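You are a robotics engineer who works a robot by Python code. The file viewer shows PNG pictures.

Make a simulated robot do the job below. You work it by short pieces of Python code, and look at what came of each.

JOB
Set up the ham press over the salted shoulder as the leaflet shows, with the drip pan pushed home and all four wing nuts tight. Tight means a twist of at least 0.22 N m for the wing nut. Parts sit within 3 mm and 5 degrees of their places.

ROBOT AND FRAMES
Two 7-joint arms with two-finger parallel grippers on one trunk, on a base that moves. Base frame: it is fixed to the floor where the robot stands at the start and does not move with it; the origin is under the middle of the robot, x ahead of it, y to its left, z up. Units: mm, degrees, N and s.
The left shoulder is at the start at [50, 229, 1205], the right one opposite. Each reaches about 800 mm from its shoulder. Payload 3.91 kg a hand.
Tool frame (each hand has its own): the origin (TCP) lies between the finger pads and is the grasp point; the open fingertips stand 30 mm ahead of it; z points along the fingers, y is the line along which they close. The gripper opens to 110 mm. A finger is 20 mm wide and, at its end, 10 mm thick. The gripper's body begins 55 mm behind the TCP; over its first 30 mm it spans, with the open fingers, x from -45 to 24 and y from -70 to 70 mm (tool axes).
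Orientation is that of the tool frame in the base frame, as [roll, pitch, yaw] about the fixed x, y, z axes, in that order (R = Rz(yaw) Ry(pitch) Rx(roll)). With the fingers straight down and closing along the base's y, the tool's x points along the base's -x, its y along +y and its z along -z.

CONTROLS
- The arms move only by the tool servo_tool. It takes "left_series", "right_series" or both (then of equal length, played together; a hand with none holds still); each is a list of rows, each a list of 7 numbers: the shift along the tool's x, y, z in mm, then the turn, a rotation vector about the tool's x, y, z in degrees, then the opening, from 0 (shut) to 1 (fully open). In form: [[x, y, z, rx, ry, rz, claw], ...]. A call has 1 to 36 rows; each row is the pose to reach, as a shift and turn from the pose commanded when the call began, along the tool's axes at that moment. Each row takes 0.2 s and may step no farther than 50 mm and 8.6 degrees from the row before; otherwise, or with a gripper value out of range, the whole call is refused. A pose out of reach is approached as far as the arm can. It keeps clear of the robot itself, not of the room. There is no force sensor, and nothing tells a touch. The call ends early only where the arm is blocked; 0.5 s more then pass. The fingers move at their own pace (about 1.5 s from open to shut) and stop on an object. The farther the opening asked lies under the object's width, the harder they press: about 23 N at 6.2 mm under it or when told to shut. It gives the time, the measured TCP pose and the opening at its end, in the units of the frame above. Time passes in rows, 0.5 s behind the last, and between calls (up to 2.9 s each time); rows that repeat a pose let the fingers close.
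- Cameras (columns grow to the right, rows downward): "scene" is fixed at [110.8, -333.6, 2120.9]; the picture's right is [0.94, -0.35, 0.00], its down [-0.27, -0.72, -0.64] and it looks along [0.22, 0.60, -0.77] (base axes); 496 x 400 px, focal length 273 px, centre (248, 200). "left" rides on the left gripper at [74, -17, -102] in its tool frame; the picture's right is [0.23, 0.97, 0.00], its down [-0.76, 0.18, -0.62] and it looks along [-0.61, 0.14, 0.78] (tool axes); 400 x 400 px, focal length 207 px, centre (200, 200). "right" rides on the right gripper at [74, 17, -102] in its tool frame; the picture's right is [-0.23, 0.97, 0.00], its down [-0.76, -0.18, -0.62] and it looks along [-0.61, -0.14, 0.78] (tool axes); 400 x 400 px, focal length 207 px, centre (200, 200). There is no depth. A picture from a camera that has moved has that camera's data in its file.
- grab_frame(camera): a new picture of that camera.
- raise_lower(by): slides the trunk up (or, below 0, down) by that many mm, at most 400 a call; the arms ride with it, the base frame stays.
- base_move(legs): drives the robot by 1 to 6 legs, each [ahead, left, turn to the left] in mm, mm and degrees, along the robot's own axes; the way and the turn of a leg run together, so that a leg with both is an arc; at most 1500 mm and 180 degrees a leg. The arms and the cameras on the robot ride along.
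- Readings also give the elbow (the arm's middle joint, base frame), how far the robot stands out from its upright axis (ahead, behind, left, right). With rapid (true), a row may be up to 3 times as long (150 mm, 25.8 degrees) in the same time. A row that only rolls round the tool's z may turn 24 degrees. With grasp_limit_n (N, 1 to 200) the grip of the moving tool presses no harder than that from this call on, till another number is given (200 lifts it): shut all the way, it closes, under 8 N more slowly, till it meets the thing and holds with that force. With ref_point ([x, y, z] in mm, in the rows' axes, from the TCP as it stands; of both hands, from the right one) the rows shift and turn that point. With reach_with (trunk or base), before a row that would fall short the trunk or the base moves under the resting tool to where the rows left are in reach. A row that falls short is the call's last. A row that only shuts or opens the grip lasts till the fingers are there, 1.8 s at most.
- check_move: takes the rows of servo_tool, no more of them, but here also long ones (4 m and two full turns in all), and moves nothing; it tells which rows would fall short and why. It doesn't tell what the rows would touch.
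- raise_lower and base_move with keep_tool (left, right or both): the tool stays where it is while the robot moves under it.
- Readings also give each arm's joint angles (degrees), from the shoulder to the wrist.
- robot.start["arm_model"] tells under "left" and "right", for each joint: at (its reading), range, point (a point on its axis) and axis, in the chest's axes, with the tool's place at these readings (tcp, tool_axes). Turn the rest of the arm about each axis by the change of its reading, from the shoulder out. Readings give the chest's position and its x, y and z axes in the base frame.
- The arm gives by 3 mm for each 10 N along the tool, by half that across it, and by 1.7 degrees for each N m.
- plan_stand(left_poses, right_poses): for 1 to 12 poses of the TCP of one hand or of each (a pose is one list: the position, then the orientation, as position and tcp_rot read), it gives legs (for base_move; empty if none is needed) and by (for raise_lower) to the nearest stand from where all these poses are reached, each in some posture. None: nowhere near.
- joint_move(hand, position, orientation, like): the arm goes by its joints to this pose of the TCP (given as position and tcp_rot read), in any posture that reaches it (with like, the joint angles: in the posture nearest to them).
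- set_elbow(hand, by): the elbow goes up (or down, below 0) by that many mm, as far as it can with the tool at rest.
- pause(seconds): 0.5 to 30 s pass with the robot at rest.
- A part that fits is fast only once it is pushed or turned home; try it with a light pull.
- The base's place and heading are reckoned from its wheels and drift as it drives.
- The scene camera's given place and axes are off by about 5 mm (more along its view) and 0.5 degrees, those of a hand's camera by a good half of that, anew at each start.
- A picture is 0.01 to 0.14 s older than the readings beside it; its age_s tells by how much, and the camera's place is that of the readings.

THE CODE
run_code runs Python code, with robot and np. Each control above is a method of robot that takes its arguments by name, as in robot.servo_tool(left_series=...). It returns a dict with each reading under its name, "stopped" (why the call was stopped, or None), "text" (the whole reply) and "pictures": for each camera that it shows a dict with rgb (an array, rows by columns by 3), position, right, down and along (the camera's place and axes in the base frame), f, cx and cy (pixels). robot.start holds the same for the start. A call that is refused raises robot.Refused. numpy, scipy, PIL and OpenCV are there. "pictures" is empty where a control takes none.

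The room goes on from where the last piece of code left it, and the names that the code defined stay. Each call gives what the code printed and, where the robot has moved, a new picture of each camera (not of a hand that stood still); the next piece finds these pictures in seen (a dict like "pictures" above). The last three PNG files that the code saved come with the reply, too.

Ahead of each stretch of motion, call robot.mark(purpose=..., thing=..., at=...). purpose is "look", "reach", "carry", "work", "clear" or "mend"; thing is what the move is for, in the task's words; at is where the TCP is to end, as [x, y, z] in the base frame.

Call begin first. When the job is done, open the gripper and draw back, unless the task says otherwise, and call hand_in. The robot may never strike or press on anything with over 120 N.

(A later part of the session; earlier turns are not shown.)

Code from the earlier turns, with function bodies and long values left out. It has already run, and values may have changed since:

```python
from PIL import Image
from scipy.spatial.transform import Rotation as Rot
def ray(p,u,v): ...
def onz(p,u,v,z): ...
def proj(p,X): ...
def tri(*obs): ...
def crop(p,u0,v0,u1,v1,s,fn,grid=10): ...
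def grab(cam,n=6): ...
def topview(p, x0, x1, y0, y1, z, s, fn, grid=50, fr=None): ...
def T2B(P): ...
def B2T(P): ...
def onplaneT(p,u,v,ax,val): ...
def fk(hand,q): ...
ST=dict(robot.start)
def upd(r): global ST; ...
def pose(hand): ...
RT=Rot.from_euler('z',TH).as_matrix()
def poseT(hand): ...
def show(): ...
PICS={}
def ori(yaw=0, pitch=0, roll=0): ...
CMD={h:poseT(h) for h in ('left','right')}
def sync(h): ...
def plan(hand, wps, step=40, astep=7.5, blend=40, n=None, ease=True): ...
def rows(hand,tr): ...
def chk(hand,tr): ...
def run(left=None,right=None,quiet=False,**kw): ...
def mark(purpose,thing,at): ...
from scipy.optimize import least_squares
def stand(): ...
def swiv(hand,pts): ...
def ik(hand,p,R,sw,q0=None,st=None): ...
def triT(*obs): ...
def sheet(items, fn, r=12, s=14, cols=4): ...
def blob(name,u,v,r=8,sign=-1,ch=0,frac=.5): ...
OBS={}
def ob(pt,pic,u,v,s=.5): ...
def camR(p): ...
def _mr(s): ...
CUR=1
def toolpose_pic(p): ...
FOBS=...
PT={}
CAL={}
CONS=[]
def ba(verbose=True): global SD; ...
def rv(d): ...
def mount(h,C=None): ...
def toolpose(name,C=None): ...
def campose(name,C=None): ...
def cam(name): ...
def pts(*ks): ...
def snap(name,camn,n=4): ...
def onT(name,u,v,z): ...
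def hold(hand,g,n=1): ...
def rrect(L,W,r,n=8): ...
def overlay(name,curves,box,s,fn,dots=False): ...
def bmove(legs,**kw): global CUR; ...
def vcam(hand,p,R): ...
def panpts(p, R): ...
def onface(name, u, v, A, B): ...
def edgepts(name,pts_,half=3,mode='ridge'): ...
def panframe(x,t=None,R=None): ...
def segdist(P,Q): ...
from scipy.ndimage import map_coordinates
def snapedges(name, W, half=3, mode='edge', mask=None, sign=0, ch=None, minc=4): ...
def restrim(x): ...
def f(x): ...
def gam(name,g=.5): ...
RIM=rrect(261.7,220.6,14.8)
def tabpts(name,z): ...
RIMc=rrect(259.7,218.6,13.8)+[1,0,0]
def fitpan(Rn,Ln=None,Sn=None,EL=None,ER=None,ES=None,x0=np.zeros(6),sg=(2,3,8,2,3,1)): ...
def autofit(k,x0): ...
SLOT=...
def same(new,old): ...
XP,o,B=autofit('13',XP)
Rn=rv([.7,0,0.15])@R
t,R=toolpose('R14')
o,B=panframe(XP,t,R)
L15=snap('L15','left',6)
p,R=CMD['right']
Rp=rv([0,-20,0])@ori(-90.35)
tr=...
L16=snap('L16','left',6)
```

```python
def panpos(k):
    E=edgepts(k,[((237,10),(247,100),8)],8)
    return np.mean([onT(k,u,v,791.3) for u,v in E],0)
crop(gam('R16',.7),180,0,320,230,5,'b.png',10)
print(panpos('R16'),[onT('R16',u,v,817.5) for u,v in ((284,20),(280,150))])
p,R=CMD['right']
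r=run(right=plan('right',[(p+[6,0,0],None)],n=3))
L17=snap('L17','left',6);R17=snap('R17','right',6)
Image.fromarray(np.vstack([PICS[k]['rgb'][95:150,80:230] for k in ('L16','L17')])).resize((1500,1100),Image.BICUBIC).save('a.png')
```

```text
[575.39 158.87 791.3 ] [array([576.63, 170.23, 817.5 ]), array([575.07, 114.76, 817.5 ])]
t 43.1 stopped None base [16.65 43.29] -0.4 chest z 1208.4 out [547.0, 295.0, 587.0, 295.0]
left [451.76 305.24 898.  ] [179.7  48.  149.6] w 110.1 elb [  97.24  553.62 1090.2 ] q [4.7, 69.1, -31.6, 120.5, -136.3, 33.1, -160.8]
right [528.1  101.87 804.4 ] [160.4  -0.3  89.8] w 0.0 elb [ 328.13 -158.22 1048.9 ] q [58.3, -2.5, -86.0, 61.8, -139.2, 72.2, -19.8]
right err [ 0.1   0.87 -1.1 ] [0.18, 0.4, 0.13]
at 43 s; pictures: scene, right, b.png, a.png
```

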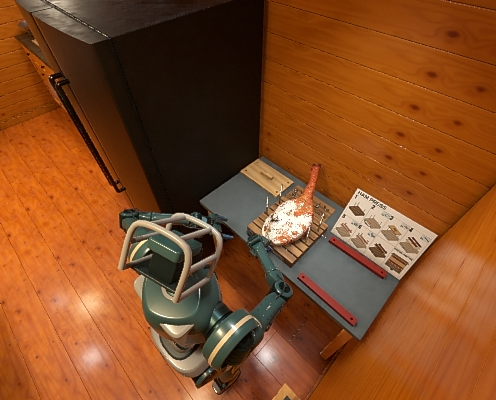

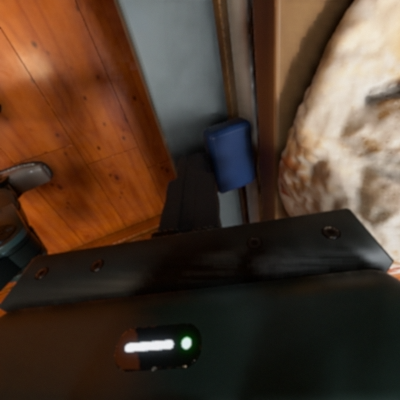

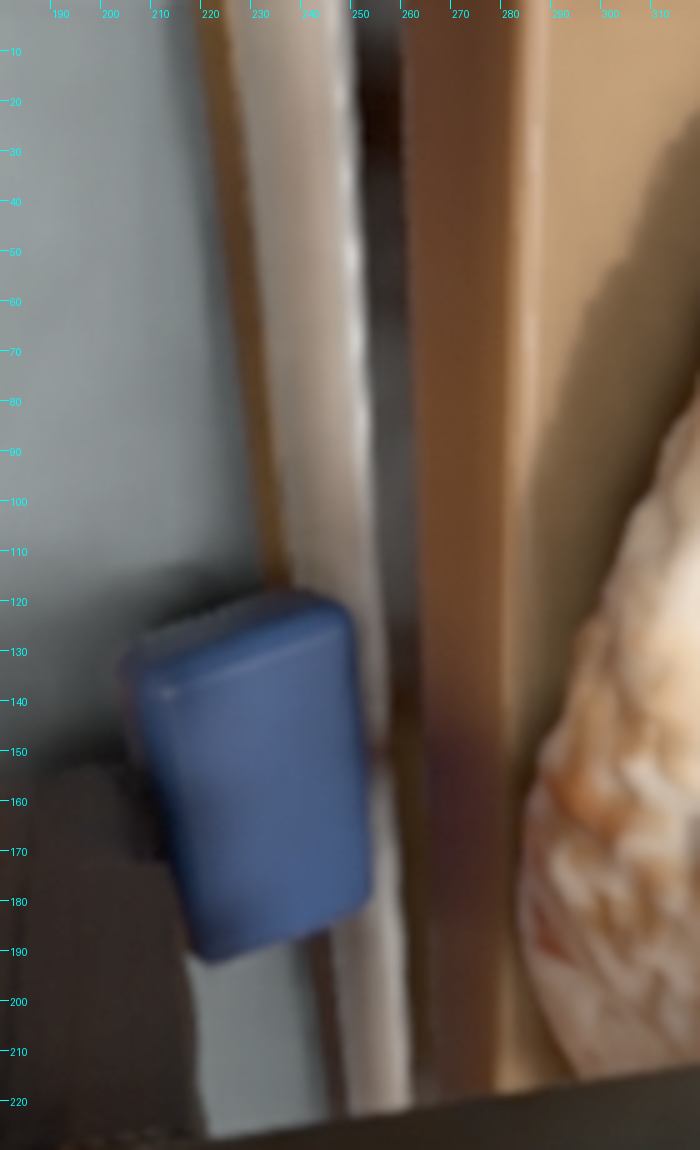

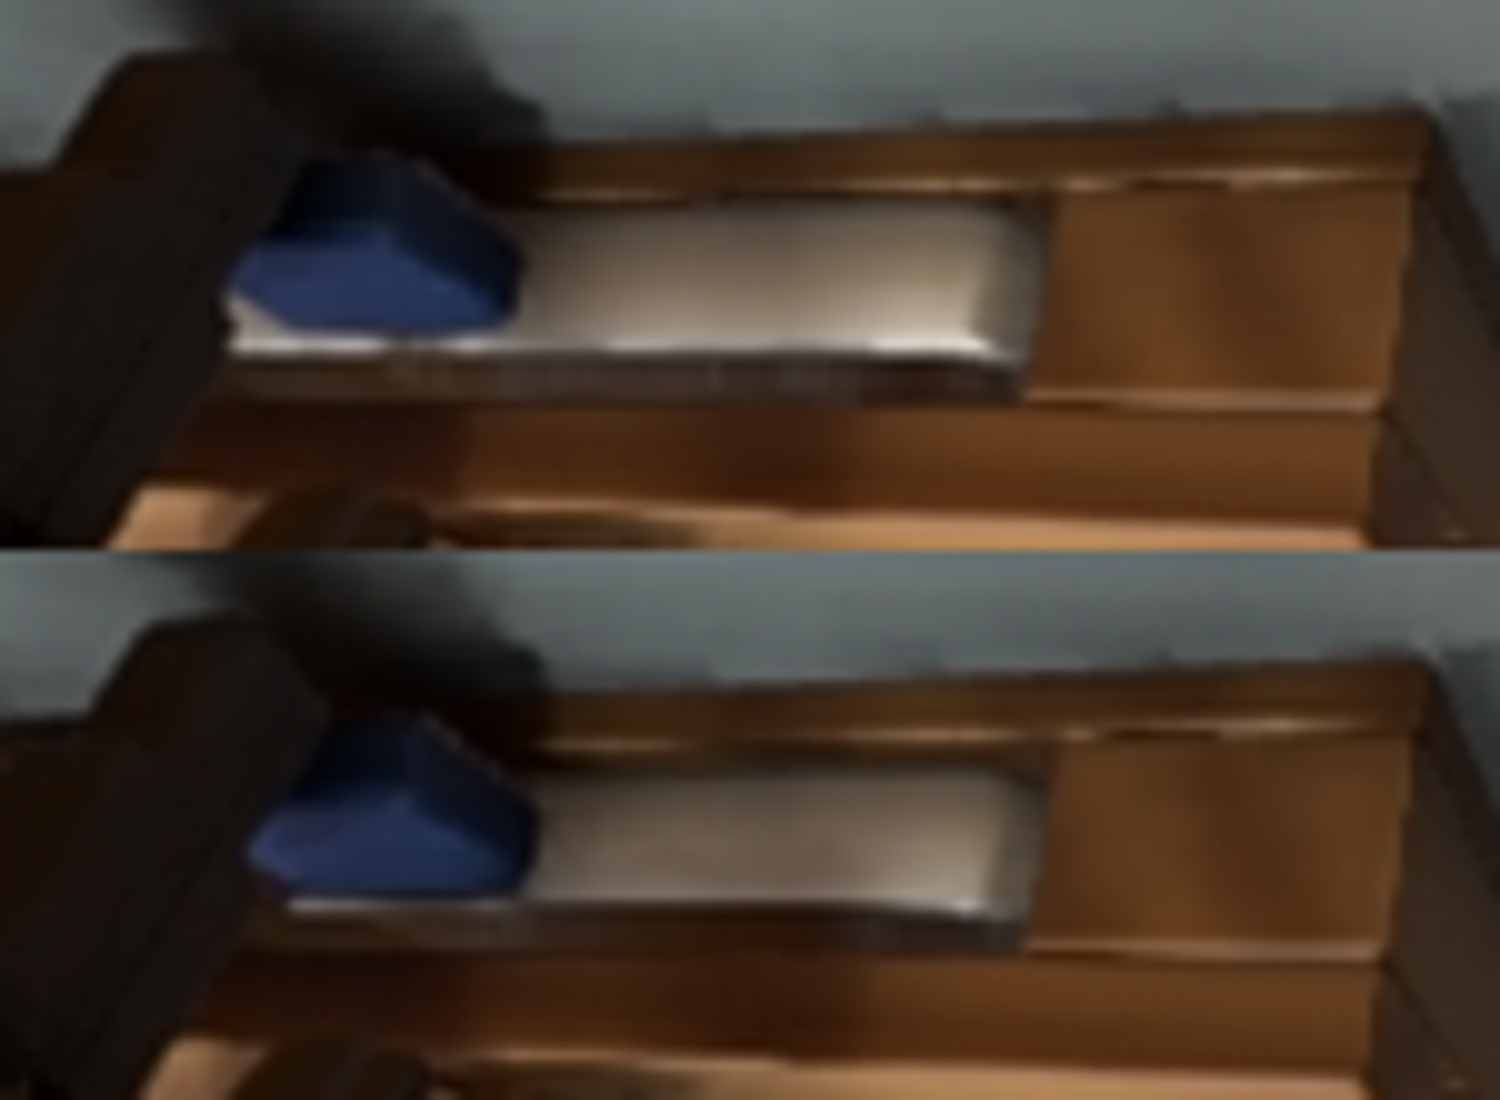

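```python
p,R=CMD['right']
r=run(right=plan('right',[(p+[3,0,0],None)],n=2))
L18=snap('L18','left',6);R18=snap('R18','right',6)
def shift(a,b,box):
    u0,v0,u1,v1=box
    A=PICS[a]['rgb'].astype(np.float32).mean(2);B_=PICS[b]['rgb'].astype(np.float32).mean(2)
    yy,xx=np.mgrid[v0:v1,u0:u1]
    def f(x):
        w=map_coordinates(B_,[yy+x[1],xx+x[0]],order=3);t=A[v0:v1,u0:u1]
        return ((w-w.mean())/w.std()-(t-t.mean())/t.std()).ravel()
    return least_squares(f,[.1,.1],diff_step=None).x
for a,b in (('L16','L17'),('L17','L18')): print(a,b,'tab',shift(a,b,(110,112,134,129)),'press',shift(a,b,(186,100,230,155)))
for a,b in (('R16','R17'),('R17','R18')): print(a,b,'tab',shift(a,b,(215,112,252,195)),'deck',shift(a,b,(268,5,295,90)),'ham',shift(a,b,(300,90,380,190)))
```

```text
t 43.6 stopped None base [16.65 43.29] -0.4 chest z 1208.4 out [548.0, 295.0, 587.0, 295.0]
left [451.63 305.19 898.  ] [179.7  48.  149.6] w 110.1 elb [  97.24  553.62 1090.2 ] q [4.7, 69.1, -31.6, 120.5, -136.3, 33.1, -160.8]
right [528.54 101.89 804.5 ] [160.6  -0.4  89.9] w 0.0 elb [ 328.13 -158.22 1048.9 ] q [58.4, -2.6, -85.9, 61.4, -138.9, 72.2, -20.1]
right err [-2.46  0.89 -1.  ] [0.28, 0.6, 0.23]
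L16 L17 tab [1.6  0.16] press [-0.03 -0.02]
L17 L18 tab [0.22 0.08] press [0.08 0.01]
R16 R17 tab [-1.43  0.25] deck [-8.03  7.21] ham [-7.97  3.61]
R17 R18 tab [-0.38  0.3 ] deck [-0.84  0.61] ham [-1.24  1.35]
at 44 s; pictures: scene
```

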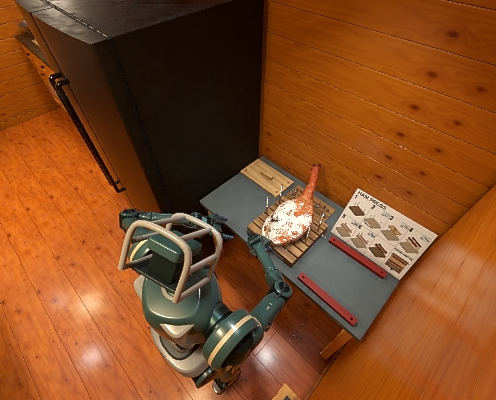

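```python
topview(cam('S11'),660,1130,-100,700,778,2,'a.png',grid=50)
def P6(p,R): return list(map(float,np.r_[T2B(p),Rot.from_matrix(RT@R).as_euler('xyz',degrees=True)]))
def askstand(**kw):
    try: r=robot.plan_stand(**{h+'_poses':[P6(*x) for x in v] for h,v in kw.items()})
    except Exception as e: return str(e)
    st=stand();x=st[:2].copy();h=st[3]
    if r.get('legs') is None: return r['text']
    for a,l,t in r['legs']:
        tt=np.radians(t);k=np.sinc(tt/2/np.pi);d=rv([0,0,h+t/2])[:2,:2]@[a,l]*k;x+=d;h+=t
    return r['text'].replace('\n',' | '),x,h
print(askstand(left=[([965,490,800],ori(90)),([778,102,1060],ori(90))]))
for a in (1000,1050,1100,1150,1250):
    print(a,askstand(right=[([a,50,800],ori(-90))]))
```

```text
('legs: [[300.0, 225.0, 0.0], [0.0, 0.0, -30.0]] | by: -100.0', array([316.45, 261.83]), np.float64(-30.4))
1000 ('legs: [[300.0, 75.0, 0.0], [0.0, 0.0, 60.0]] | by: -200.0', array([315.4 , 111.84]), np.float64(59.6))
1050 ('legs: [[300.0, 75.0, 0.0], [0.0, 0.0, 60.0]] | by: -200.0', array([315.4 , 111.84]), np.float64(59.6))
1100 ('legs: [[300.0, 75.0, 0.0], [0.0, 0.0, 60.0]] | by: -200.0', array([315.4 , 111.84]), np.float64(59.6))
1150 legs: None
by: None
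1250 legs: None
by: None
at 44 s; pictures: scene, a.png
```

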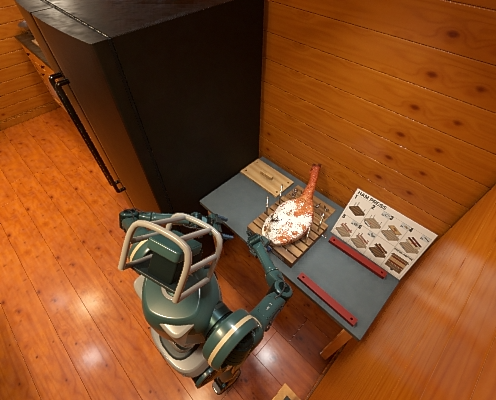

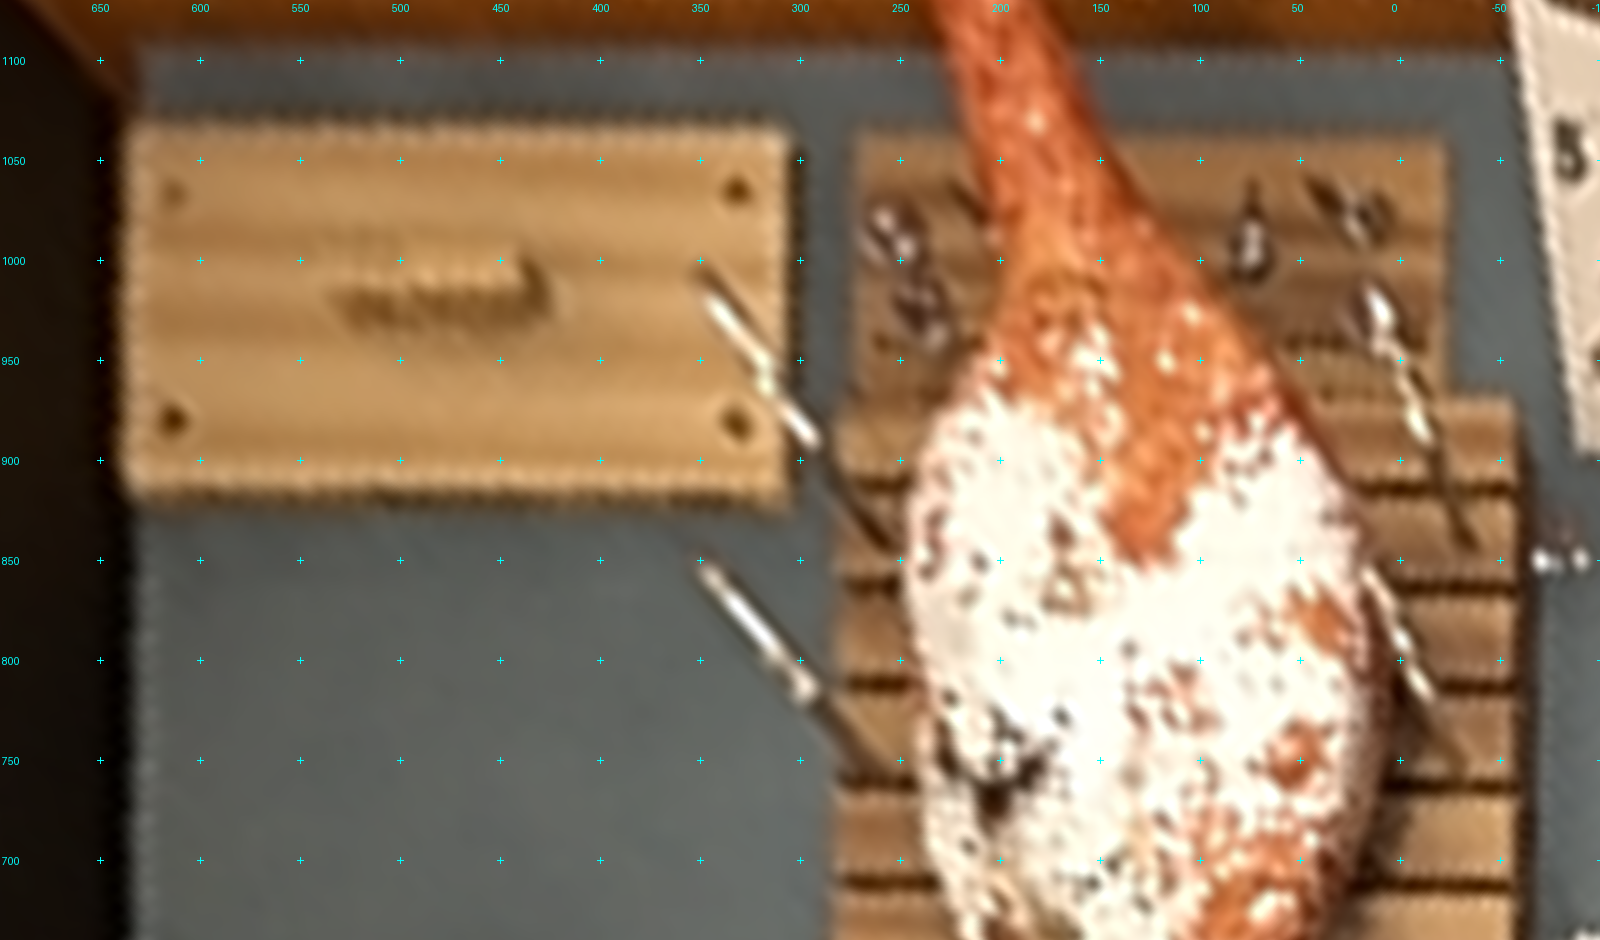

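```python
def restand(p,R,frm,to):
    # pose that rides with the robot: given at stand frm, where is it at stand to (x,y,heading only)
    Rz=rv([0,0,to[3]-frm[3]]);d=np.array(p,float)-[frm[0],frm[1],0]
    return Rz@d+[to[0],to[1],0],Rz@R
def leg_to(A,B,H):
    st=stand();t=H-st[3];k=np.sinc(np.radians(t)/2/np.pi)
    d=rv([0,0,-(st[3]+t/2)])[:2,:2]@(np.array([A,B])-st[:2])/k
    return [float(d[0]),float(d[1]),float(t)]
NS=np.array([313,110,1105,-20.])
La=([860,330,1065],ori(15,5));Ra=([790,-85,1085],ori(-90,-35))
def sw_now(h): return swiv(h,fk(h,ST[h+'_joint angles'])[2])
print(sw_now('left'),sw_now('right'))
for h,(p,R) in (('left',La),('right',Ra),('left',([977,472,805],ori(90))),('left',([775,102,1045],ori(90))),('left',([775,102,960],ori(90)))):
    q,P_,e,m=ik(h,p,R,sw_now(h),st=NS);print(h,p,q,'elb',P_[3],round(e,1),round(m))
pl,Rl=restand(*La,NS,stand());pr,Rr=restand(*Ra,NS,stand());print(pl,pr)
p,R=CMD['right']
trR=plan('right',[(p+[-35,0,15],None,0.),(p+[-50,-40,130],None,.4),(pr,Rr,1.)],blend=50)
trL=plan('left',[([455,330,980],None),(pl,Rl)],n=len(trR),blend=60)
print(len(trR),chk('right',trR),chk('left',trL))
```

```text
-5.960713539444068 -21.631337940711095
left [860, 330, 1065] [ 116.08   68.66  -95.54   97.42  -82.62  105.15 -116.18] elb [ 646.2   532.05 1161.02] 0.0 10
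right [790, -85, 1085] [ 91.28  18.33 -64.42  66.93 -68.64  95.8  -54.86] elb [ 535.82 -300.33 1120.31] 0.0 19
left [977, 472, 805] [-114.51  121.43  112.25   47.89  -99.99   82.37  -82.47] elb [ 680.11  491.37 1038.23] 0.0 -49
left [775, 102, 1045] [ 99.24  38.18 -77.98 101.84 -78.89 105.68  -4.03] elb [ 735.2   387.67 1150.19] 0.0 9
left [775, 102, 960] [ 89.12  40.19 -80.64 106.44 -88.16  98.62  -3.67] elb [ 736.11  396.61 1104.41] 0.0 16
[ 456.39  429.68 1065.  ] [ 529.66   15.24 1085.  ]
13 every row is in reach every row is in reach
at 44 s; pictures: scene
```

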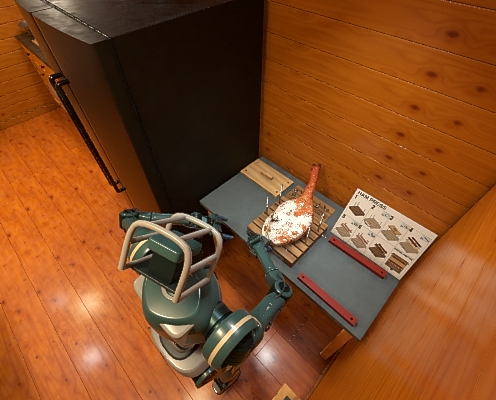

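```python
mark('clear','drip pan',pr)
r=run(left=trL,right=trR)
mark('reach','pressing board',La[0])
r=upd(robot.raise_lower(by=-100,keep_tool='both'));show()
lg=leg_to(313,110,-20);print(lg)
r=bmove([lg])
upd(robot.pause(seconds=.5));sync('left');sync('right');show()
S20=snap('S20','scene');L20=snap('L20','left',6);R20=snap('R20','right',6)
crop(L20,0,0,400,260,4,'a.png',20);crop(R20,0,0,400,260,4,'b.png',20)
```

```text
t 46.6 stopped None base [16.65 43.29] -0.4 chest z 1205.8 out [608.0, 295.0, 576.0, 378.0]
left [ 457.52  430.98 1064.3 ] [ 180.     4.8 -145.2] w 110.1 elb [ 192.88  544.54 1141.6 ] q [56.7, 65.5, -38.6, 103.0, -103.7, 110.5, -117.0]
right [ 531.07   15.57 1084.2 ] [-179.6  -35.2  109.5] w 109.7 elb [ 354.28 -266.51 1127.5 ] q [72.8, 16.8, -52.7, 72.2, -85.5, 96.6, -57.3]
left err [ 1.13  1.3  -0.7 ] [-0.11, 0.16, 0.2]
right err [ 1.41  0.33 -0.8 ] [0.08, 0.38, 0.13]
t 48.8 stopped None base [16.65 43.29] -0.4 chest z 1108.2 out [608.0, 295.0, 573.0, 361.0]
left [ 457.7   430.89 1064.3 ] [-179.9    4.8 -145.4] w 110.1 elb [ 209.66  542.28 1116.3 ] q [88.6, 66.7, -61.4, 97.4, -91.7, 115.1, -115.9]
right [ 531.52   15.59 1083.7 ] [-179.9  -35.1  109.6] w 109.7 elb [ 368.87 -249.21 1087.3 ] q [83.0, 13.4, -48.6, 66.7, -82.1, 104.3, -53.1]
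[280.92432668695795, 123.24463252264148, -19.6]
t 51.1 stopped None base [307.76 112.5 ] -19.4 chest z 1108.1 out [608.0, 295.0, 573.0, 361.0]
left [ 849.29  339.58 1062.9 ] [-180.     4.7 -164.3] w 110.1 elb [ 651.93  528.65 1113.1 ] q [88.5, 66.7, -61.4, 97.4, -91.7, 115.1, -115.9]
right [ 785.44  -77.6  1083.4 ] [-179.9  -35.1   90.7] w 109.7 elb [ 540.04 -276.55 1087.3 ] q [83.0, 13.4, -48.7, 66.8, -82.1, 104.3, -53.1]
t 51.6 stopped None base [308.25 112.61] -19.4 chest z 1108.2 out [608.0, 295.0, 573.0, 361.0]
left [ 849.56  339.68 1063.  ] [-180.     4.7 -164.3] w 110.1 elb [ 652.31  529.25 1114.1 ] q [88.5, 66.7, -61.4, 97.4, -91.7, 115.1, -115.9]
right [ 785.62  -77.69 1083.6 ] [180.  -35.1  90.7] w 109.7 elb [ 540.04 -276.55 1087.3 ] q [83.0, 13.5, -48.7, 66.7, -82.1, 104.3, -53.1]
at 52 s; pictures: scene, right, left, a.png, b.png
```

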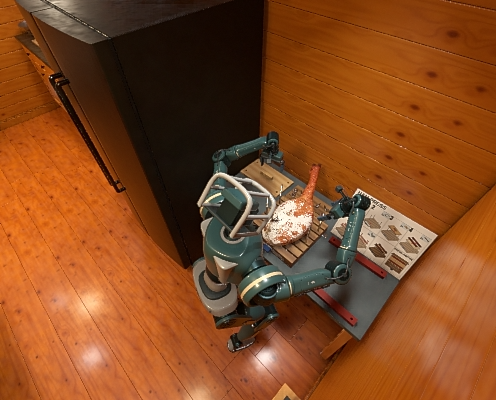

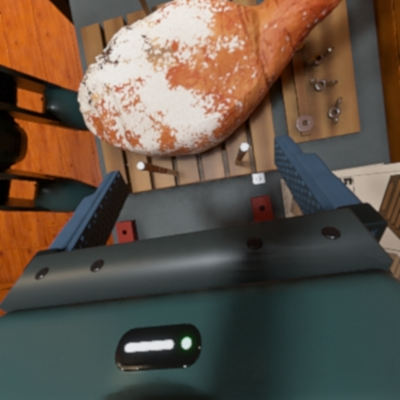

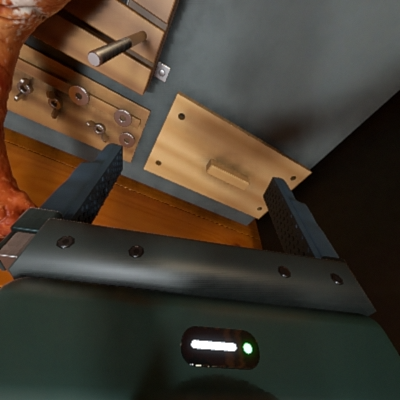

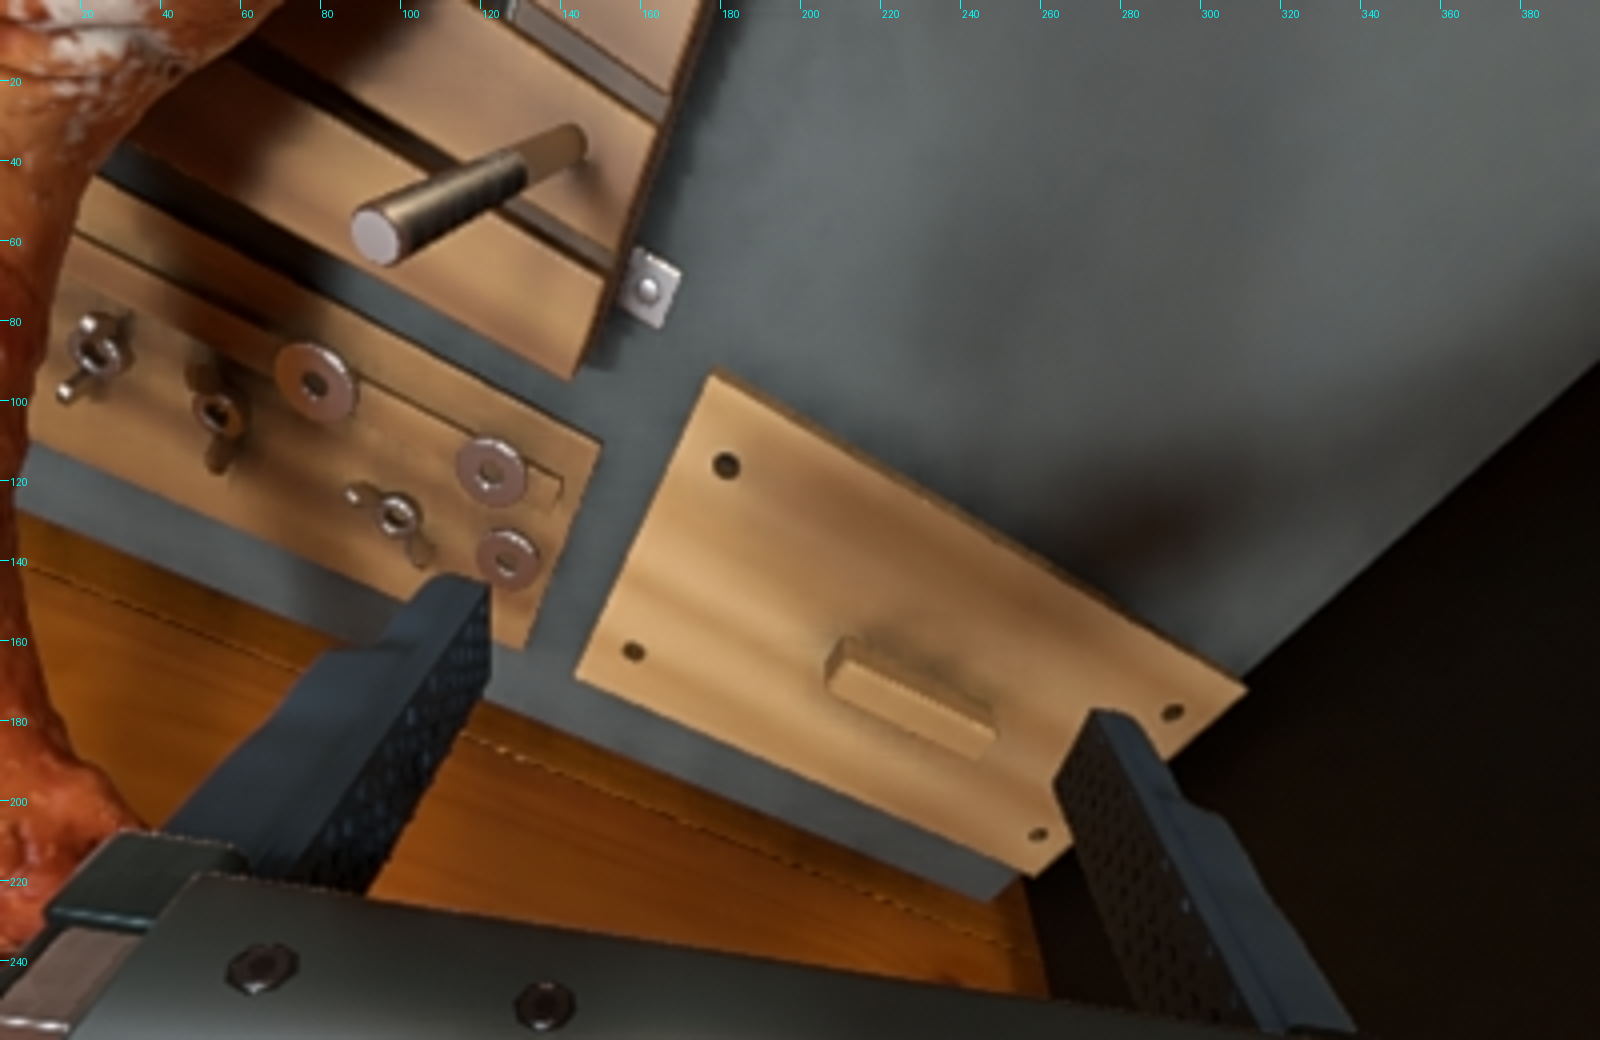

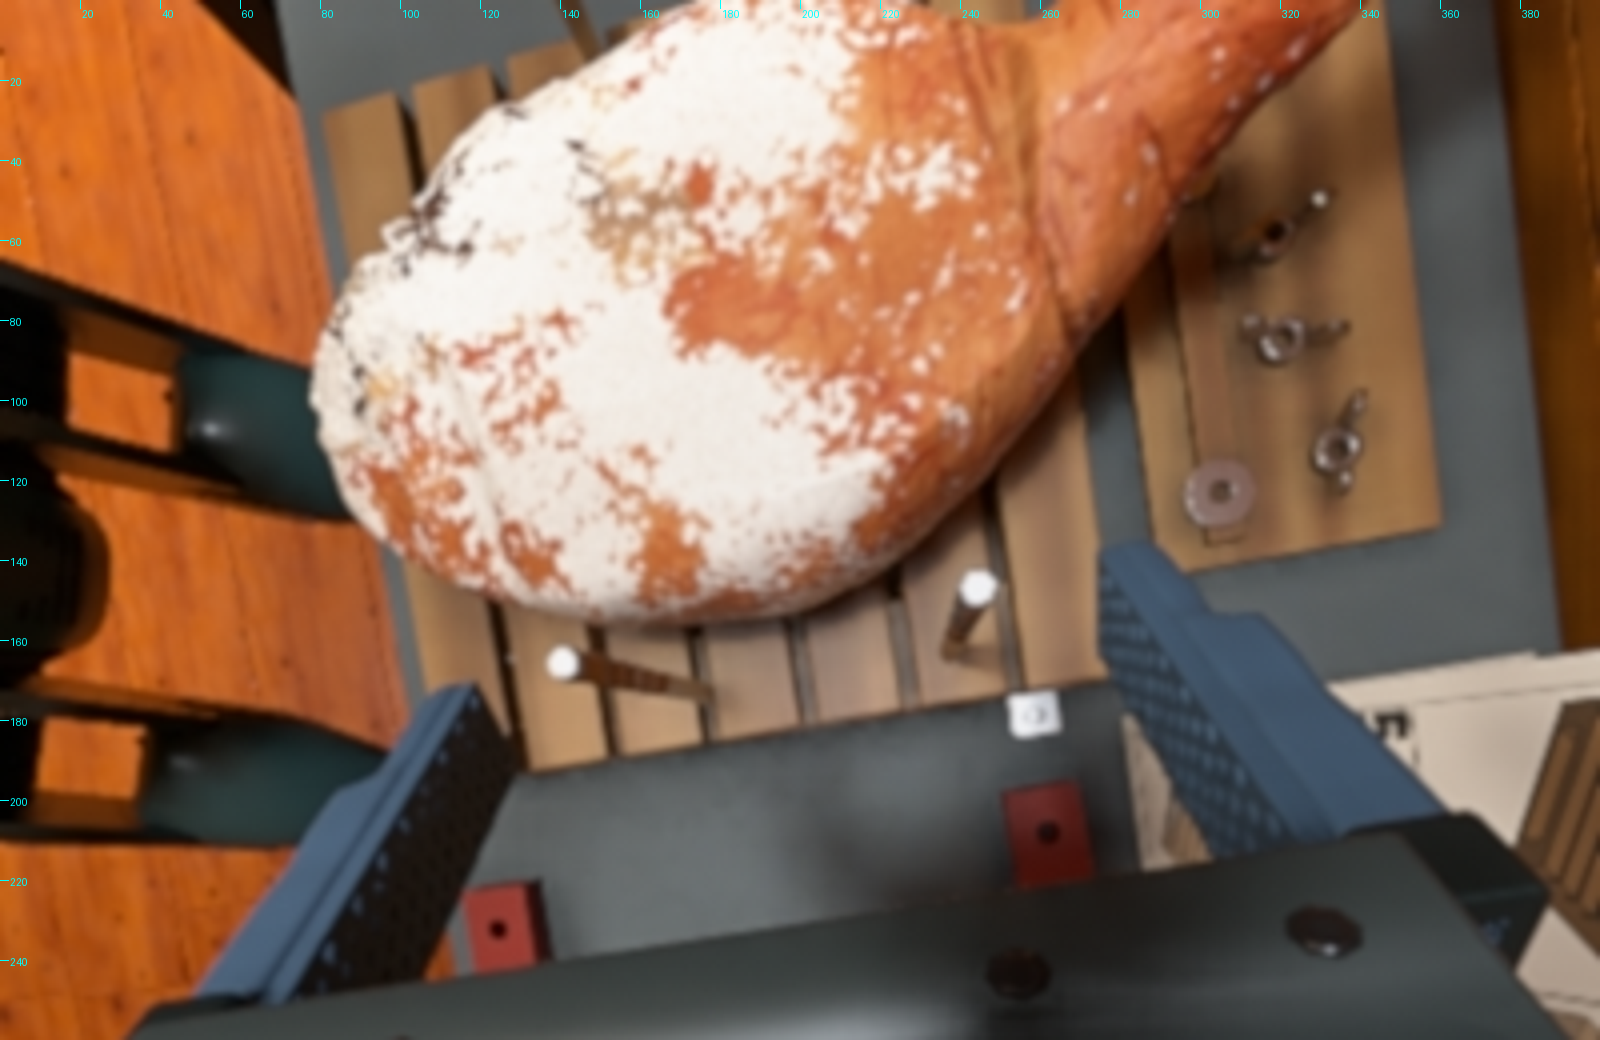

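```python
def ell(name,u,v,r,sign=1,ch=None,n=24,half=2.5):
    # refine a roughly round blob by radial edge search + ellipse fit
    a=PICS[name]['rgb'].astype(np.float32);a=a.mean(2) if ch is None else a@np.array(ch,np.float32)
    ru,rv_=(r,r) if np.isscalar(r) else r
    c=np.array([u,v],float);P=[]
    for t in np.linspace(0,2*np.pi,n,endpoint=False):
        d=np.array([np.cos(t)*ru,np.sin(t)*rv_]);L=np.linalg.norm(d);d/=L
        s=np.linspace(max(L-half,.5),L+half,61);q=c+s[:,None]*d
        g=-sign*np.gradient(map_coordinates(a,[q[:,1]-.5,q[:,0]-.5],order=3)) if sign else np.abs(np.gradient(map_coordinates(a,[q[:,1]-.5,q[:,0]-.5],order=3)))
        P.append(q[np.argmax(g)])
    P=np.array(P)
    def f(x):
        d=(P-x[:2])@rv([0,0,x[4]])[:2,:2]/x[2:4];return (np.linalg.norm(d,axis=1)-1)*np.mean(x[2:4])
    s=least_squares(f,[u,v,ru*1.02,rv_*.98,10],loss='cauchy',f_scale=.25)
    return s.x,P
items=[]
for pt,pic,u,v,r_,sg,ch in [('sBL','L20',94,59,6.3,1,(0,0,1)),('sFR','R20',140.7,165.5,4.2,1,(0,0,1)),('sBR','R20',244.5,146.7,4.5,1,(0,0,1)),('bFL','R20',262,208,2.7,-1,(1,0,0)),('bNL','R20',124.5,232,2.3,-1,(1,0,0)),
  ('hFR','L20',181.5,116,3.3,-1,(1,0,0)),('hBR','L20',158.3,162.7,2.5,-1,(1,0,0)),('hFL','L20',293.3,178,2.4,-1,(1,0,0)),('hBL','L20',259.5,208.5,1.9,-1,(1,0,0))]:
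    x,P_=ell(pic,u,v,r_,sg,ch,half=2);print(pt,x);ob(pt,pic,x[0],x[1],.3);items.append((pic,x[0],x[1],pt))
for pt,u,v in [('hFR',276.8,192),('hBR',288,182.5),('hFL',246,170.4),('hBL',257.5,162.3)]:
    ob(pt,'S0',*blob('S0',u,v,3),.35)
more=[('dFLt','R20',80.5,29),('dBLt','L20',142.7,95),('mBR','R20',360.5,131),('mBR','R2',316.5,75.3),('mBR','S0',335.7,210),('mBL','L20',131,162.5),('mBL','S0',298,184.7),('W1','R20',305,123.3),('W1','R2',362,19),('sBL','S0',282.2,184.3),('sBR','S0',323.7,213),('sFL','S0',267.5,196.3),('sFR','S0',309.7,226),('sFR','R1',150.3,230.5),('hFL','L0',369.3,244.2),('hBL','L0',359.2,265.7),('cFL','L20',312.3,172.3),('cFL','L0',381.3,236),('cFR','L20',177.3,93.7),('cFR','L12',266.5,175.8),('cFR','S0',275.7,197)]
sheet(items+[(p,u,v,n) for n,p,u,v in more[:3]],'a.png',r=10,s=16)
sheet([(p,u,v,n) for n,p,u,v in more[3:]],'b.png',r=8,s=16,cols=6)
```

```text
sBL [ 88.14  73.35 -13.13  13.13 130.68]
sFR [140.73 165.72   3.84   3.73  32.67]
sBR [244.58 147.01   4.08   4.65  42.86]
bFL [262.13 208.17   2.71   2.68 -12.8 ]
bNL [125.38 234.12  -0.41   0.41  10.39]
hFR [181.6  116.61   3.55   3.18  39.79]
hBR [158.52 162.97   2.8    2.19  23.87]
hFL [293.24 178.21   2.88   1.91 -25.19]
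hBL [259.57 208.76   2.51   1.55 -14.19]
at 52 s; pictures: a.png, b.png
```

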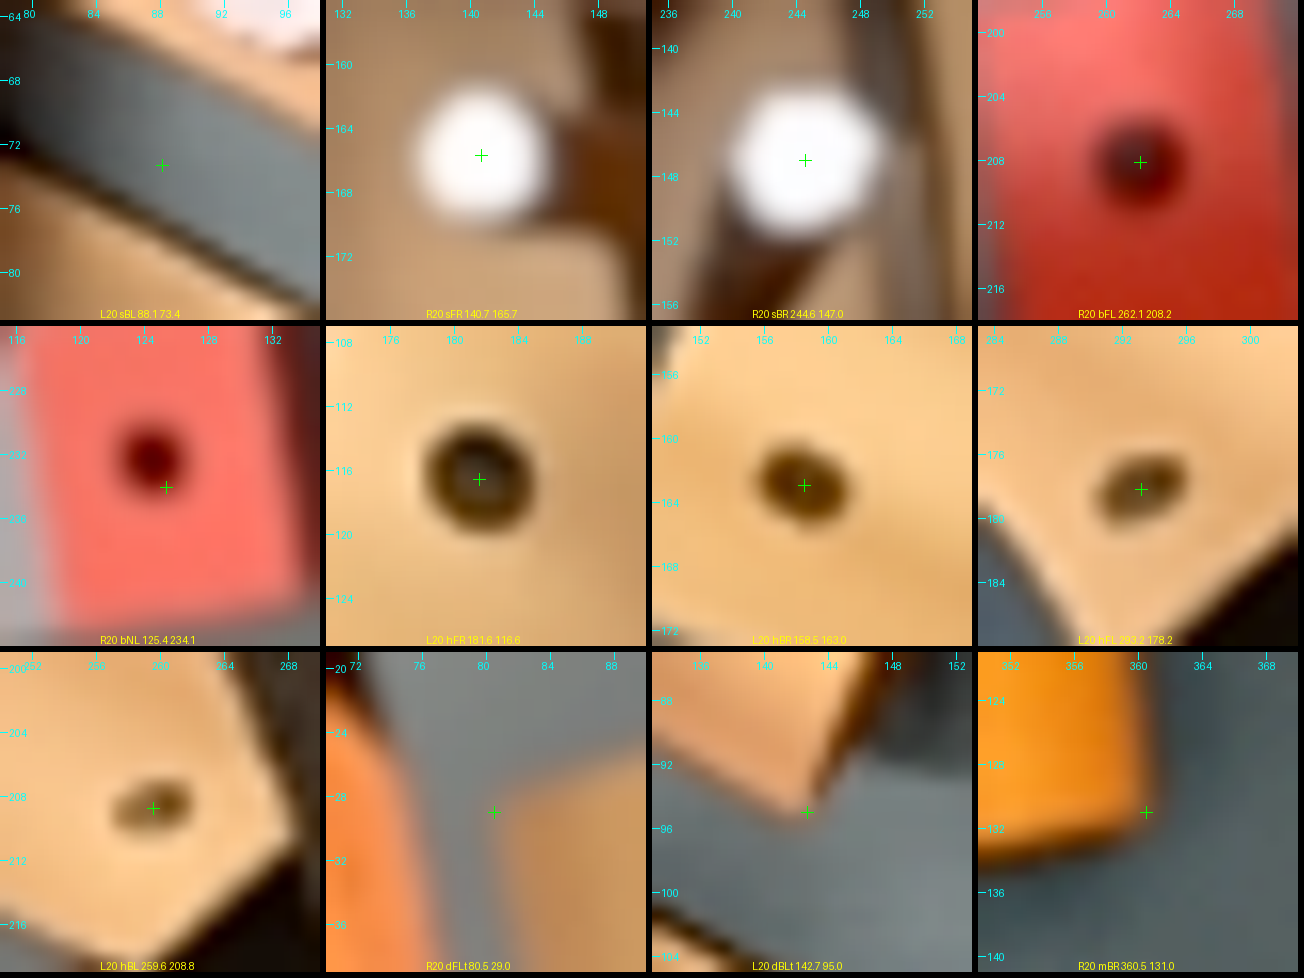

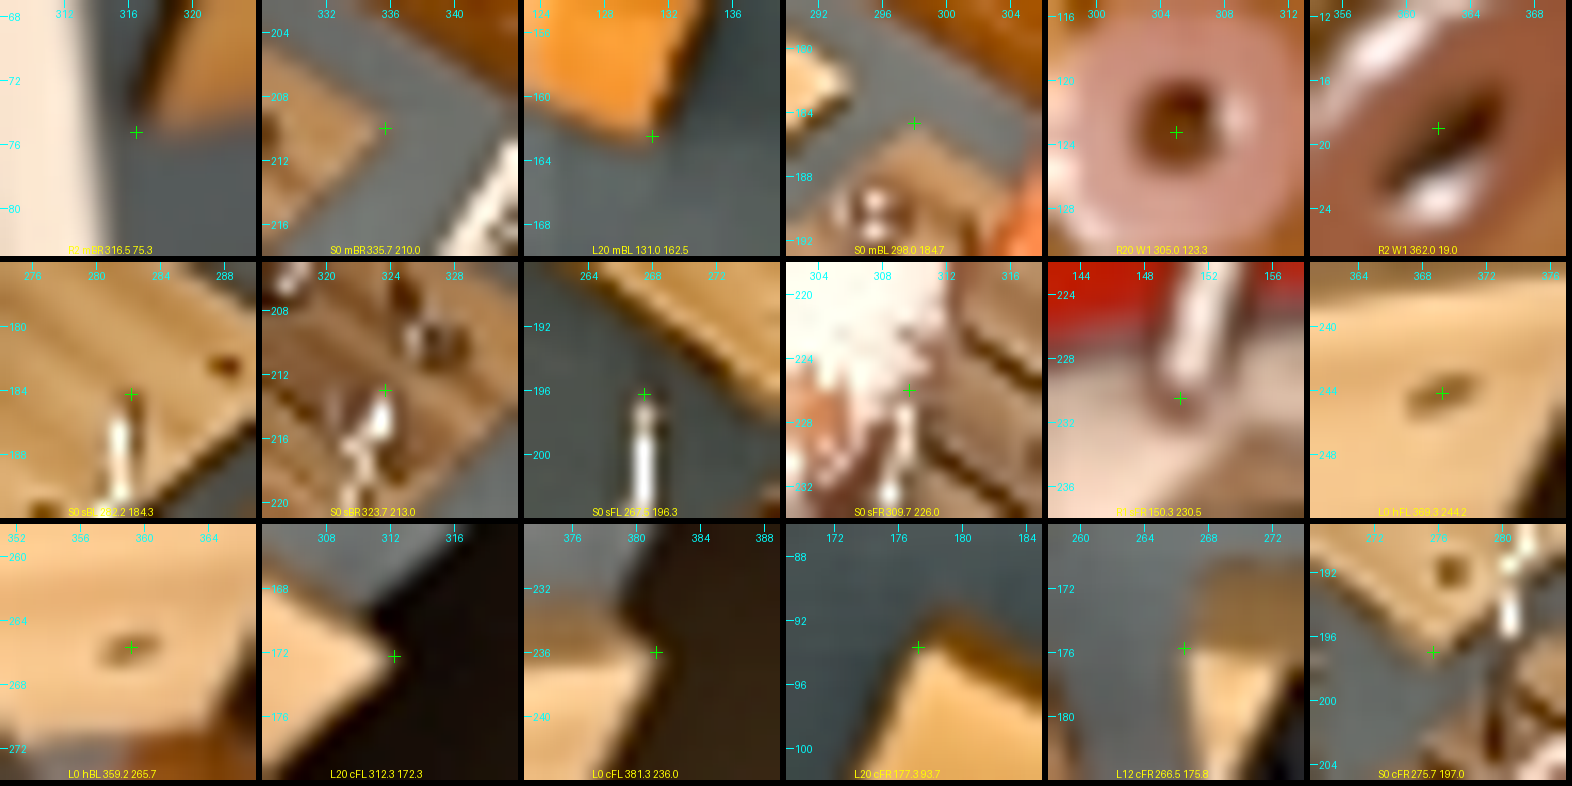

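```python
def ell(name,u,v,r,sign=1,ch=None,n=32,half=2.5):
    a=PICS[name]['rgb'].astype(np.float32);a=a.mean(2) if ch is None else a@np.array(ch,np.float32)
    ru,rv_=(r,r) if np.isscalar(r) else r
    c=np.array([u,v],float);P=[]
    for t in np.linspace(0,2*np.pi,n,endpoint=False):
        d=np.array([np.cos(t)*ru,np.sin(t)*rv_]);L=np.linalg.norm(d);d/=L
        s=np.linspace(max(L-half,.5),L+half,61);q=c+s[:,None]*d
        g=np.gradient(map_coordinates(a,[q[:,1]-.5,q[:,0]-.5],order=3));g=-sign*g if sign else np.abs(g)
        P.append(q[np.argmax(g)])
    P=np.array(P)
    def f(x):
        D=P-x[:2];th=np.arctan2(D[:,1],D[:,0])
        return np.linalg.norm(D,axis=1)-(x[2]+x[3]*np.cos(2*th)+x[4]*np.sin(2*th))
    s=least_squares(f,[u,v,(ru+rv_)/2,0,0],loss='soft_l1',f_scale=.2)
    return s.x,P
x,_=ell('L20',94,59,6.3,1,(0,0,1),half=2);print(x);ob('sBL','L20',x[0],x[1],.3)
x,_=ell('R20',124.5,232.3,2.3,-1,(1,0,0),half=1.5);print(x);ob('bNL','R20',x[0],x[1],.3)
for a in [('dFLt','R20',80.4,28.5),('dBLt','L20',142.6,95.3),('mBR','R20',360.7,131.2),('mBR','R2',317.3,75.4),('mBR','S0',335.7,210),('mBL','L20',130.8,162.9),('mBL','S0',298,184.7),('W1','R20',305.4,123.1),('W1','R2',362,20.8,.7),('sBL','S0',281.8,184.6,.7),('sBR','S0',323.7,213.3,.8),('sFL','S0',267.5,196.3,.7),('sFR','S0',309.7,226,1),('sFR','R1',150.2,230.8),('hFL','L0',369.3,244.3),('hBL','L0',359.1,265.8),('cFL','L20',312.4,172.4),('cFL','L0',381.5,236.3),('cFR','L20',177.5,93.4),('cFR','L12',266.7,175.9),('cFR','S0',275.7,197.5,.7)]: ob(*a)
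CONS[:]=[lambda P:[(P(k)[2]-P('bFc1b')[2])/.7 for k in ('tblFR','dFLb','dFRb')],
 lambda P:[(P(k)[2]-P('bNR')[2])/.3 for k in ('bNL','bFR','bFc1','bFc2','bFL')],lambda P:[(P('dFLt')[2]-P('dFRt')[2])/.3,(P('dFLt')[2]-P('dBLt')[2])/.3,(P('tab1')[2]-P('tab2')[2])/.3,(P('mBR')[2]-P('mBL')[2])/.3],
 lambda P:[(P(k)[2]-P('hFR')[2])/.2 for k in ('hBR','hFL','hBL','cFL','cFR')],lambda P:[(P(k)[2]-P('sFR')[2])/.2 for k in ('sBR','sBL')],
 lambda P:[(np.linalg.norm(P(a)-P(b))-np.linalg.norm(P('hFR')-P('hFL')))/.2 for a,b in (('hBR','hBL'),('sBR','sBL'),('bNL','bNR'),('bFL','bFR'))]+[(np.linalg.norm(P(a)-P(b))-np.linalg.norm(P('hFR')-P('hBR')))/.2 for a,b in (('hFL','hBL'),('sFR','sBR'))],
 lambda P:[(P('sBR')-P('sFR'))@(P('sBL')-P('sBR'))/283/.2,(P('hBR')-P('hFR'))@(P('hBL')-P('hBR'))/283/.2]]
ba();pts()
```

```text
[93.75 59.39  5.98 -0.35  1.05]
[124.58 232.44   1.84  -0.01   0.06]
left [ 7.11 -1.7  -4.75 -0.52  0.    0.22] +- [0.62 0.49 0.93 0.13 0.14 0.12]
right [ 0.44  3.1  -2.48  0.12 -0.29 -0.29] +- [0.59 0.34 0.81 0.09 0.11 0.09]
scene [ 0.39  2.47 -4.04 -0.15  0.19  0.68] +- [5.3  5.45 3.8  0.18 0.18 0.19]
fing [ 0.45  1.57 -1.09] +- [0.15 0.3  0.87]
('st', 0) [-1.07 -2.93 -0.11] +- [1.63 1.46 0.17]
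('st', 1) [ 0.16 -1.11  0.08] +- [1.35 1.18 0.14]
('st', 2) [0.36 1.14 0.05] +- [1.8  1.46 0.23]
('st', 3) [-0.  0.  0.] +- [0. 0. 0.]
rms 0.8327746299195636 bad [('sFR', 'R1', [-0.1, 2.2]), ('mBL', 'L20', [0.4, -1.5])]
bNL [ 568.3  -142.56  788.69] +- [1.37 1.18 1.19]
bNR [ 563.05 -427.41  788.72] +- [2.23 1.46 1.18]
bFR [ 873.46 -419.    788.78] +- [2.   1.25 1.22]
bFc1 [ 856.57 -441.61  788.74] +- [2.04 1.38 1.22]
bFc2 [ 891.96 -441.35  788.74] +- [2.09 1.38 1.22]
bFc1b [ 857.59 -442.71  761.73] +- [2.1  1.38 1.25]
leaf [ 911.31 -505.42  768.04] +- [3.23 2.98 3.84]
tab1 [ 696.91 -435.47  781.45] +- [1.95 1.78 2.22]
tab2 [ 743.26 -434.87  781.44] +- [1.93 1.76 2.23]
dFLt [575.89 268.05 820.47] +- [1.28 1.25 1.03]
dFRt [574.34 -61.47 820.45] +- [1.49 1.51 1.06]
dFLb [576.95 268.57 762.11] +- [1.41 1.3  1.2 ]
dFRb [574.27 -61.11 761.66] +- [1.58 1.55 1.41]
sFR [714.76 -39.68 991.41] +- [1.11 0.88 1.77]
Traceback (most recent call last):
  File "code46", line 25, in <module>
    ba();pts()
         ~~~^^
  File "code16", line 97, in pts
    for k in (ks or PT): print(k,PT[k],'+-',SD[('pt',k)])
                                            ~~^^^^^^^^^^
KeyError: ('pt', 'bNc1b')
at 52 s; pictures: none, as the robot has not moved
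```

```python
import inspect
PT.pop('bNc1b',None)
FREE={'f':0.0001,'k':0.0001,'c':0.0001}
def pix(d,fl,cx,cy,I):
    x,y=d[0]/d[2],d[1]/d[2];g=(1+I[0]/100)*(1+I[1]/100*(x*x+y*y))
    return cx+I[2]+fl*x*g,cy+I[3]+fl*y*g
SIGP=[.6,.6,.6,.08,.08,.08]
def ba(verbose=True):
    global SD,RES
    cnt={}
    for (pt,pic) in OBS: cnt[pt]=cnt.get(pt,0)+1
    ptl=[k for k,c in cnt.items() if c>=2]
    obs=[(pt,pic,*v) for (pt,pic),v in OBS.items() if pt in ptl]
    pics=sorted({o[1] for o in obs if PICS[o[1]]['cam']!='scene'})
    sts=sorted({p['st'] for p in PICS.values() if p['cam']!='scene'}|{CUR})
    ix={};n=0
    def add(k,m):
        nonlocal n; ix[k]=slice(n,n+m);n+=m
    for c in ('left','right','scene'): add(c,6);add(('I',c),4)
    add('fing',3)
    for s in sts: add(('st',s),3)
    for p in pics: add(('pic',p),6)
    for p in ptl: add(('pt',p),3)
    x0=np.zeros(n)
    for k in ix:
        if k in CAL: x0[ix[k]]=CAL[k]
    for p in ptl: x0[ix[('pt',p)]]=PT[p] if p in PT else tri(*[(cam(o[1]),o[2],o[3]) for o in obs if o[0]==p])[0]
    allp=sorted({o[1] for o in obs})
    by={p:[i for i,o in enumerate(obs) if o[1]==p] for p in allp}
    UV=np.array([o[2:4] for o in obs],float);SG=np.array([o[4] for o in obs],float)
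    PI=np.array([np.arange(n)[ix[('pt',o[0])]] for o in obs])
    cache={}
    def f(x):
        C={k:x[s] for k,s in ix.items()}
        out=np.zeros((len(obs),2))
        for p in allp:
            cn=PICS[p]['cam']
            key=(p,C[cn].tobytes())+((C[('pic',p)].tobytes(),C[('st',PICS[p]['st'])].tobytes()) if cn!='scene' else ())
            if key not in cache: cache[key]=campose(p,C)
            t,R,fl,cx,cy=cache[key];d=(x[PI[by[p]]]-t)@R
            out[by[p]]=np.array(pix(d.T,fl,cx,cy,C[('I',cn)])).T
        r=list(((out-UV)/SG[:,None]).ravel())
        hw,dy,dz=C['fing'];M={h:mount(h,C) for h in ('left','right')}
        for pic,sx,sy,u,v in FOBS:
            p=PICS[pic];t,R=M[p['cam']];d=R.T@(np.array([sx*(9+hw),sy*(p['w']/2+dy),30+dz])-t)
            a,b=pix(d,207,200,200,C[('I',p['cam'])]);r+=[(a-u)/.5,(b-v)/.5]
        for c in CONS: r+=list(np.atleast_1d(c(lambda k:C[('pt',k)])))
        for h in ('left','right'): r+=list(C[h]/[3,3,3,.3,.3,.3])
        for h in ('left','right','scene'): r+=list(C[('I',h)]/[FREE['f'],FREE['k'],FREE['c'],FREE['c']])
        r+=list(C['scene']/[7,7,12,.6,.6,.6]);r+=list(C['fing']/[1,.7,.7])
        for p in pics: r+=list(C[('pic',p)]/SIGP)
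        r+=list(C[('st',CUR)]/.001)
        for s0,s1 in zip(sts[:-1],sts[1:]): r+=list((C[('st',s1)]-C[('st',s0)])/[6,6,.6])
        return np.array(r)
    s=least_squares(f,x0,loss='soft_l1',f_scale=2,max_nfev=25,x_scale='jac')
    for k,sl in ix.items():
        if k[0]=='pt': PT[k[1]]=s.x[sl]
        else: CAL[k]=s.x[sl]
    sc=np.linalg.norm(s.jac,axis=0);J=s.jac/sc
    sd=np.sqrt(np.diag(np.linalg.pinv(J.T@J)))/sc
    SD={k:sd[sl] for k,sl in ix.items()}
    if verbose:
        for k in ['left','right','scene','fing']+[('I',c) for c in ('left','right','scene')]+[('st',s_) for s_ in sts]: print(k,CAL[k],'+-',SD[k])
    res=s.fun[:2*len(obs)].reshape(-1,2);RES=list(zip(obs,res))
    print('cost',round(s.cost,1),'rms',np.sqrt((res**2).mean()),'bad',[(o[0],o[1],(e*o[4]).round(1).tolist()) for o,e in zip(obs,res) if np.abs(e).max()>2.2])
def pts(*ks):
    for k in (ks or PT): print(k,PT[k],'+-',SD.get(('pt',k)))
ba(False)
FREE.update(f=2,k=3);ba();pts('sFR','sBR','sBL','hFR','hBL','dFLt','dFLb','bNL')
print({k[1]:v.round(1).tolist() for k,v in CAL.items() if k[0]=='pic'})
```

```text
cost 24.7 rms 0.41556053427889034 bad [('dBLt', 'S0', [2.4, -0.6])]
left [ 5.27 -0.4  -1.56 -0.07  0.13  0.12] +- [0.78 0.46 1.19 0.13 0.13 0.12]
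right [-1.24  3.27  0.99  0.24 -0.23 -0.13] +- [0.7  0.35 1.04 0.09 0.12 0.09]
scene [ 0.29  1.16  2.54 -0.25  0.26  0.99] +- [ 5.31  5.71 10.67  0.19  0.18  0.18]
fing [ 0.27  0.57 -0.26] +- [0.14 0.31 0.66]
('I', 'left') [-0.27  0.53 -0.    0.  ] +- [0.5  0.75 0.   0.  ]
('I', 'right') [ 0.15 -0.71  0.    0.  ] +- [0.41 0.43 0.   0.  ]
('I', 'scene') [-0.31  0.73  0.   -0.  ] +- [0.73 1.07 0.   0.  ]
('st', 0) [ 0.22 -1.64 -0.49] +- [1.48 1.35 0.16]
('st', 1) [-0.54  0.53 -0.1 ] +- [1.18 1.05 0.13]
('st', 2) [-0.14  2.91 -0.14] +- [1.77 1.36 0.26]
('st', 3) [0. 0. 0.] +- [0. 0. 0.]
cost 22.4 rms 0.40351166382375103 bad [('dBLt', 'S0', [2.4, -0.6])]
sFR [714.22 -39.11 983.3 ] +- [0.73 0.68 1.16]
sBR [829.97 -40.95 983.3 ] +- [0.63 0.64 1.17]
sBL [834.48 242.77 983.3 ] +- [0.78 0.72 1.17]
hFR [921.53 334.82 776.8 ] +- [1.23 0.98 1.53]
hBL [1040.11  617.39  776.79] +- [1.57 1.32 1.54]
dFLt [576.62 269.03 818.04] +- [1.1  1.13 0.94]
dFLb [577.34 269.22 760.3 ] +- [1.25 1.18 1.13]
bNL [ 568.03 -142.25  785.37] +- [1.18 1.01 1.06]
{'L0': [-0.0, -0.0, -0.0, -0.0, 0.0, 0.0], 'L1': [0.1, 0.1, 0.0, 0.0, -0.0, 0.0], 'R0': [0.0, 0.0, 0.1, 0.0, -0.0, -0.0], 'R1': [-0.2, -0.1, 0.1, -0.0, 0.0, -0.0], 'R2': [-0.0, 0.1, -0.1, 0.0, 0.0, -0.0], 'R3': [0.1, -0.2, -0.2, -0.0, -0.0, -0.0], 'R4': [-0.0, 0.1, 0.5, -0.0, 0.0, 0.0], 'L11': [0.1, 0.1, 0.1, 0.0, -0.0, 0.0], 'L12': [-0.1, -0.0, -0.3, 0.0, 0.0, -0.0], 'L13': [-0.1, 0.0, -0.5, 0.0, 0.0, 0.0], 'L14': [-0.1, 0.0, -0.5, 0.0, 0.0, 0.0], 'L20': [-0.0, -0.1, 0.0, -0.0, -0.0, -0.0], 'R20': [0.0, 0.1, -0.2, -0.0, -0.0, 0.0]}
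at 52 s; pictures: none, as the robot has not moved
```

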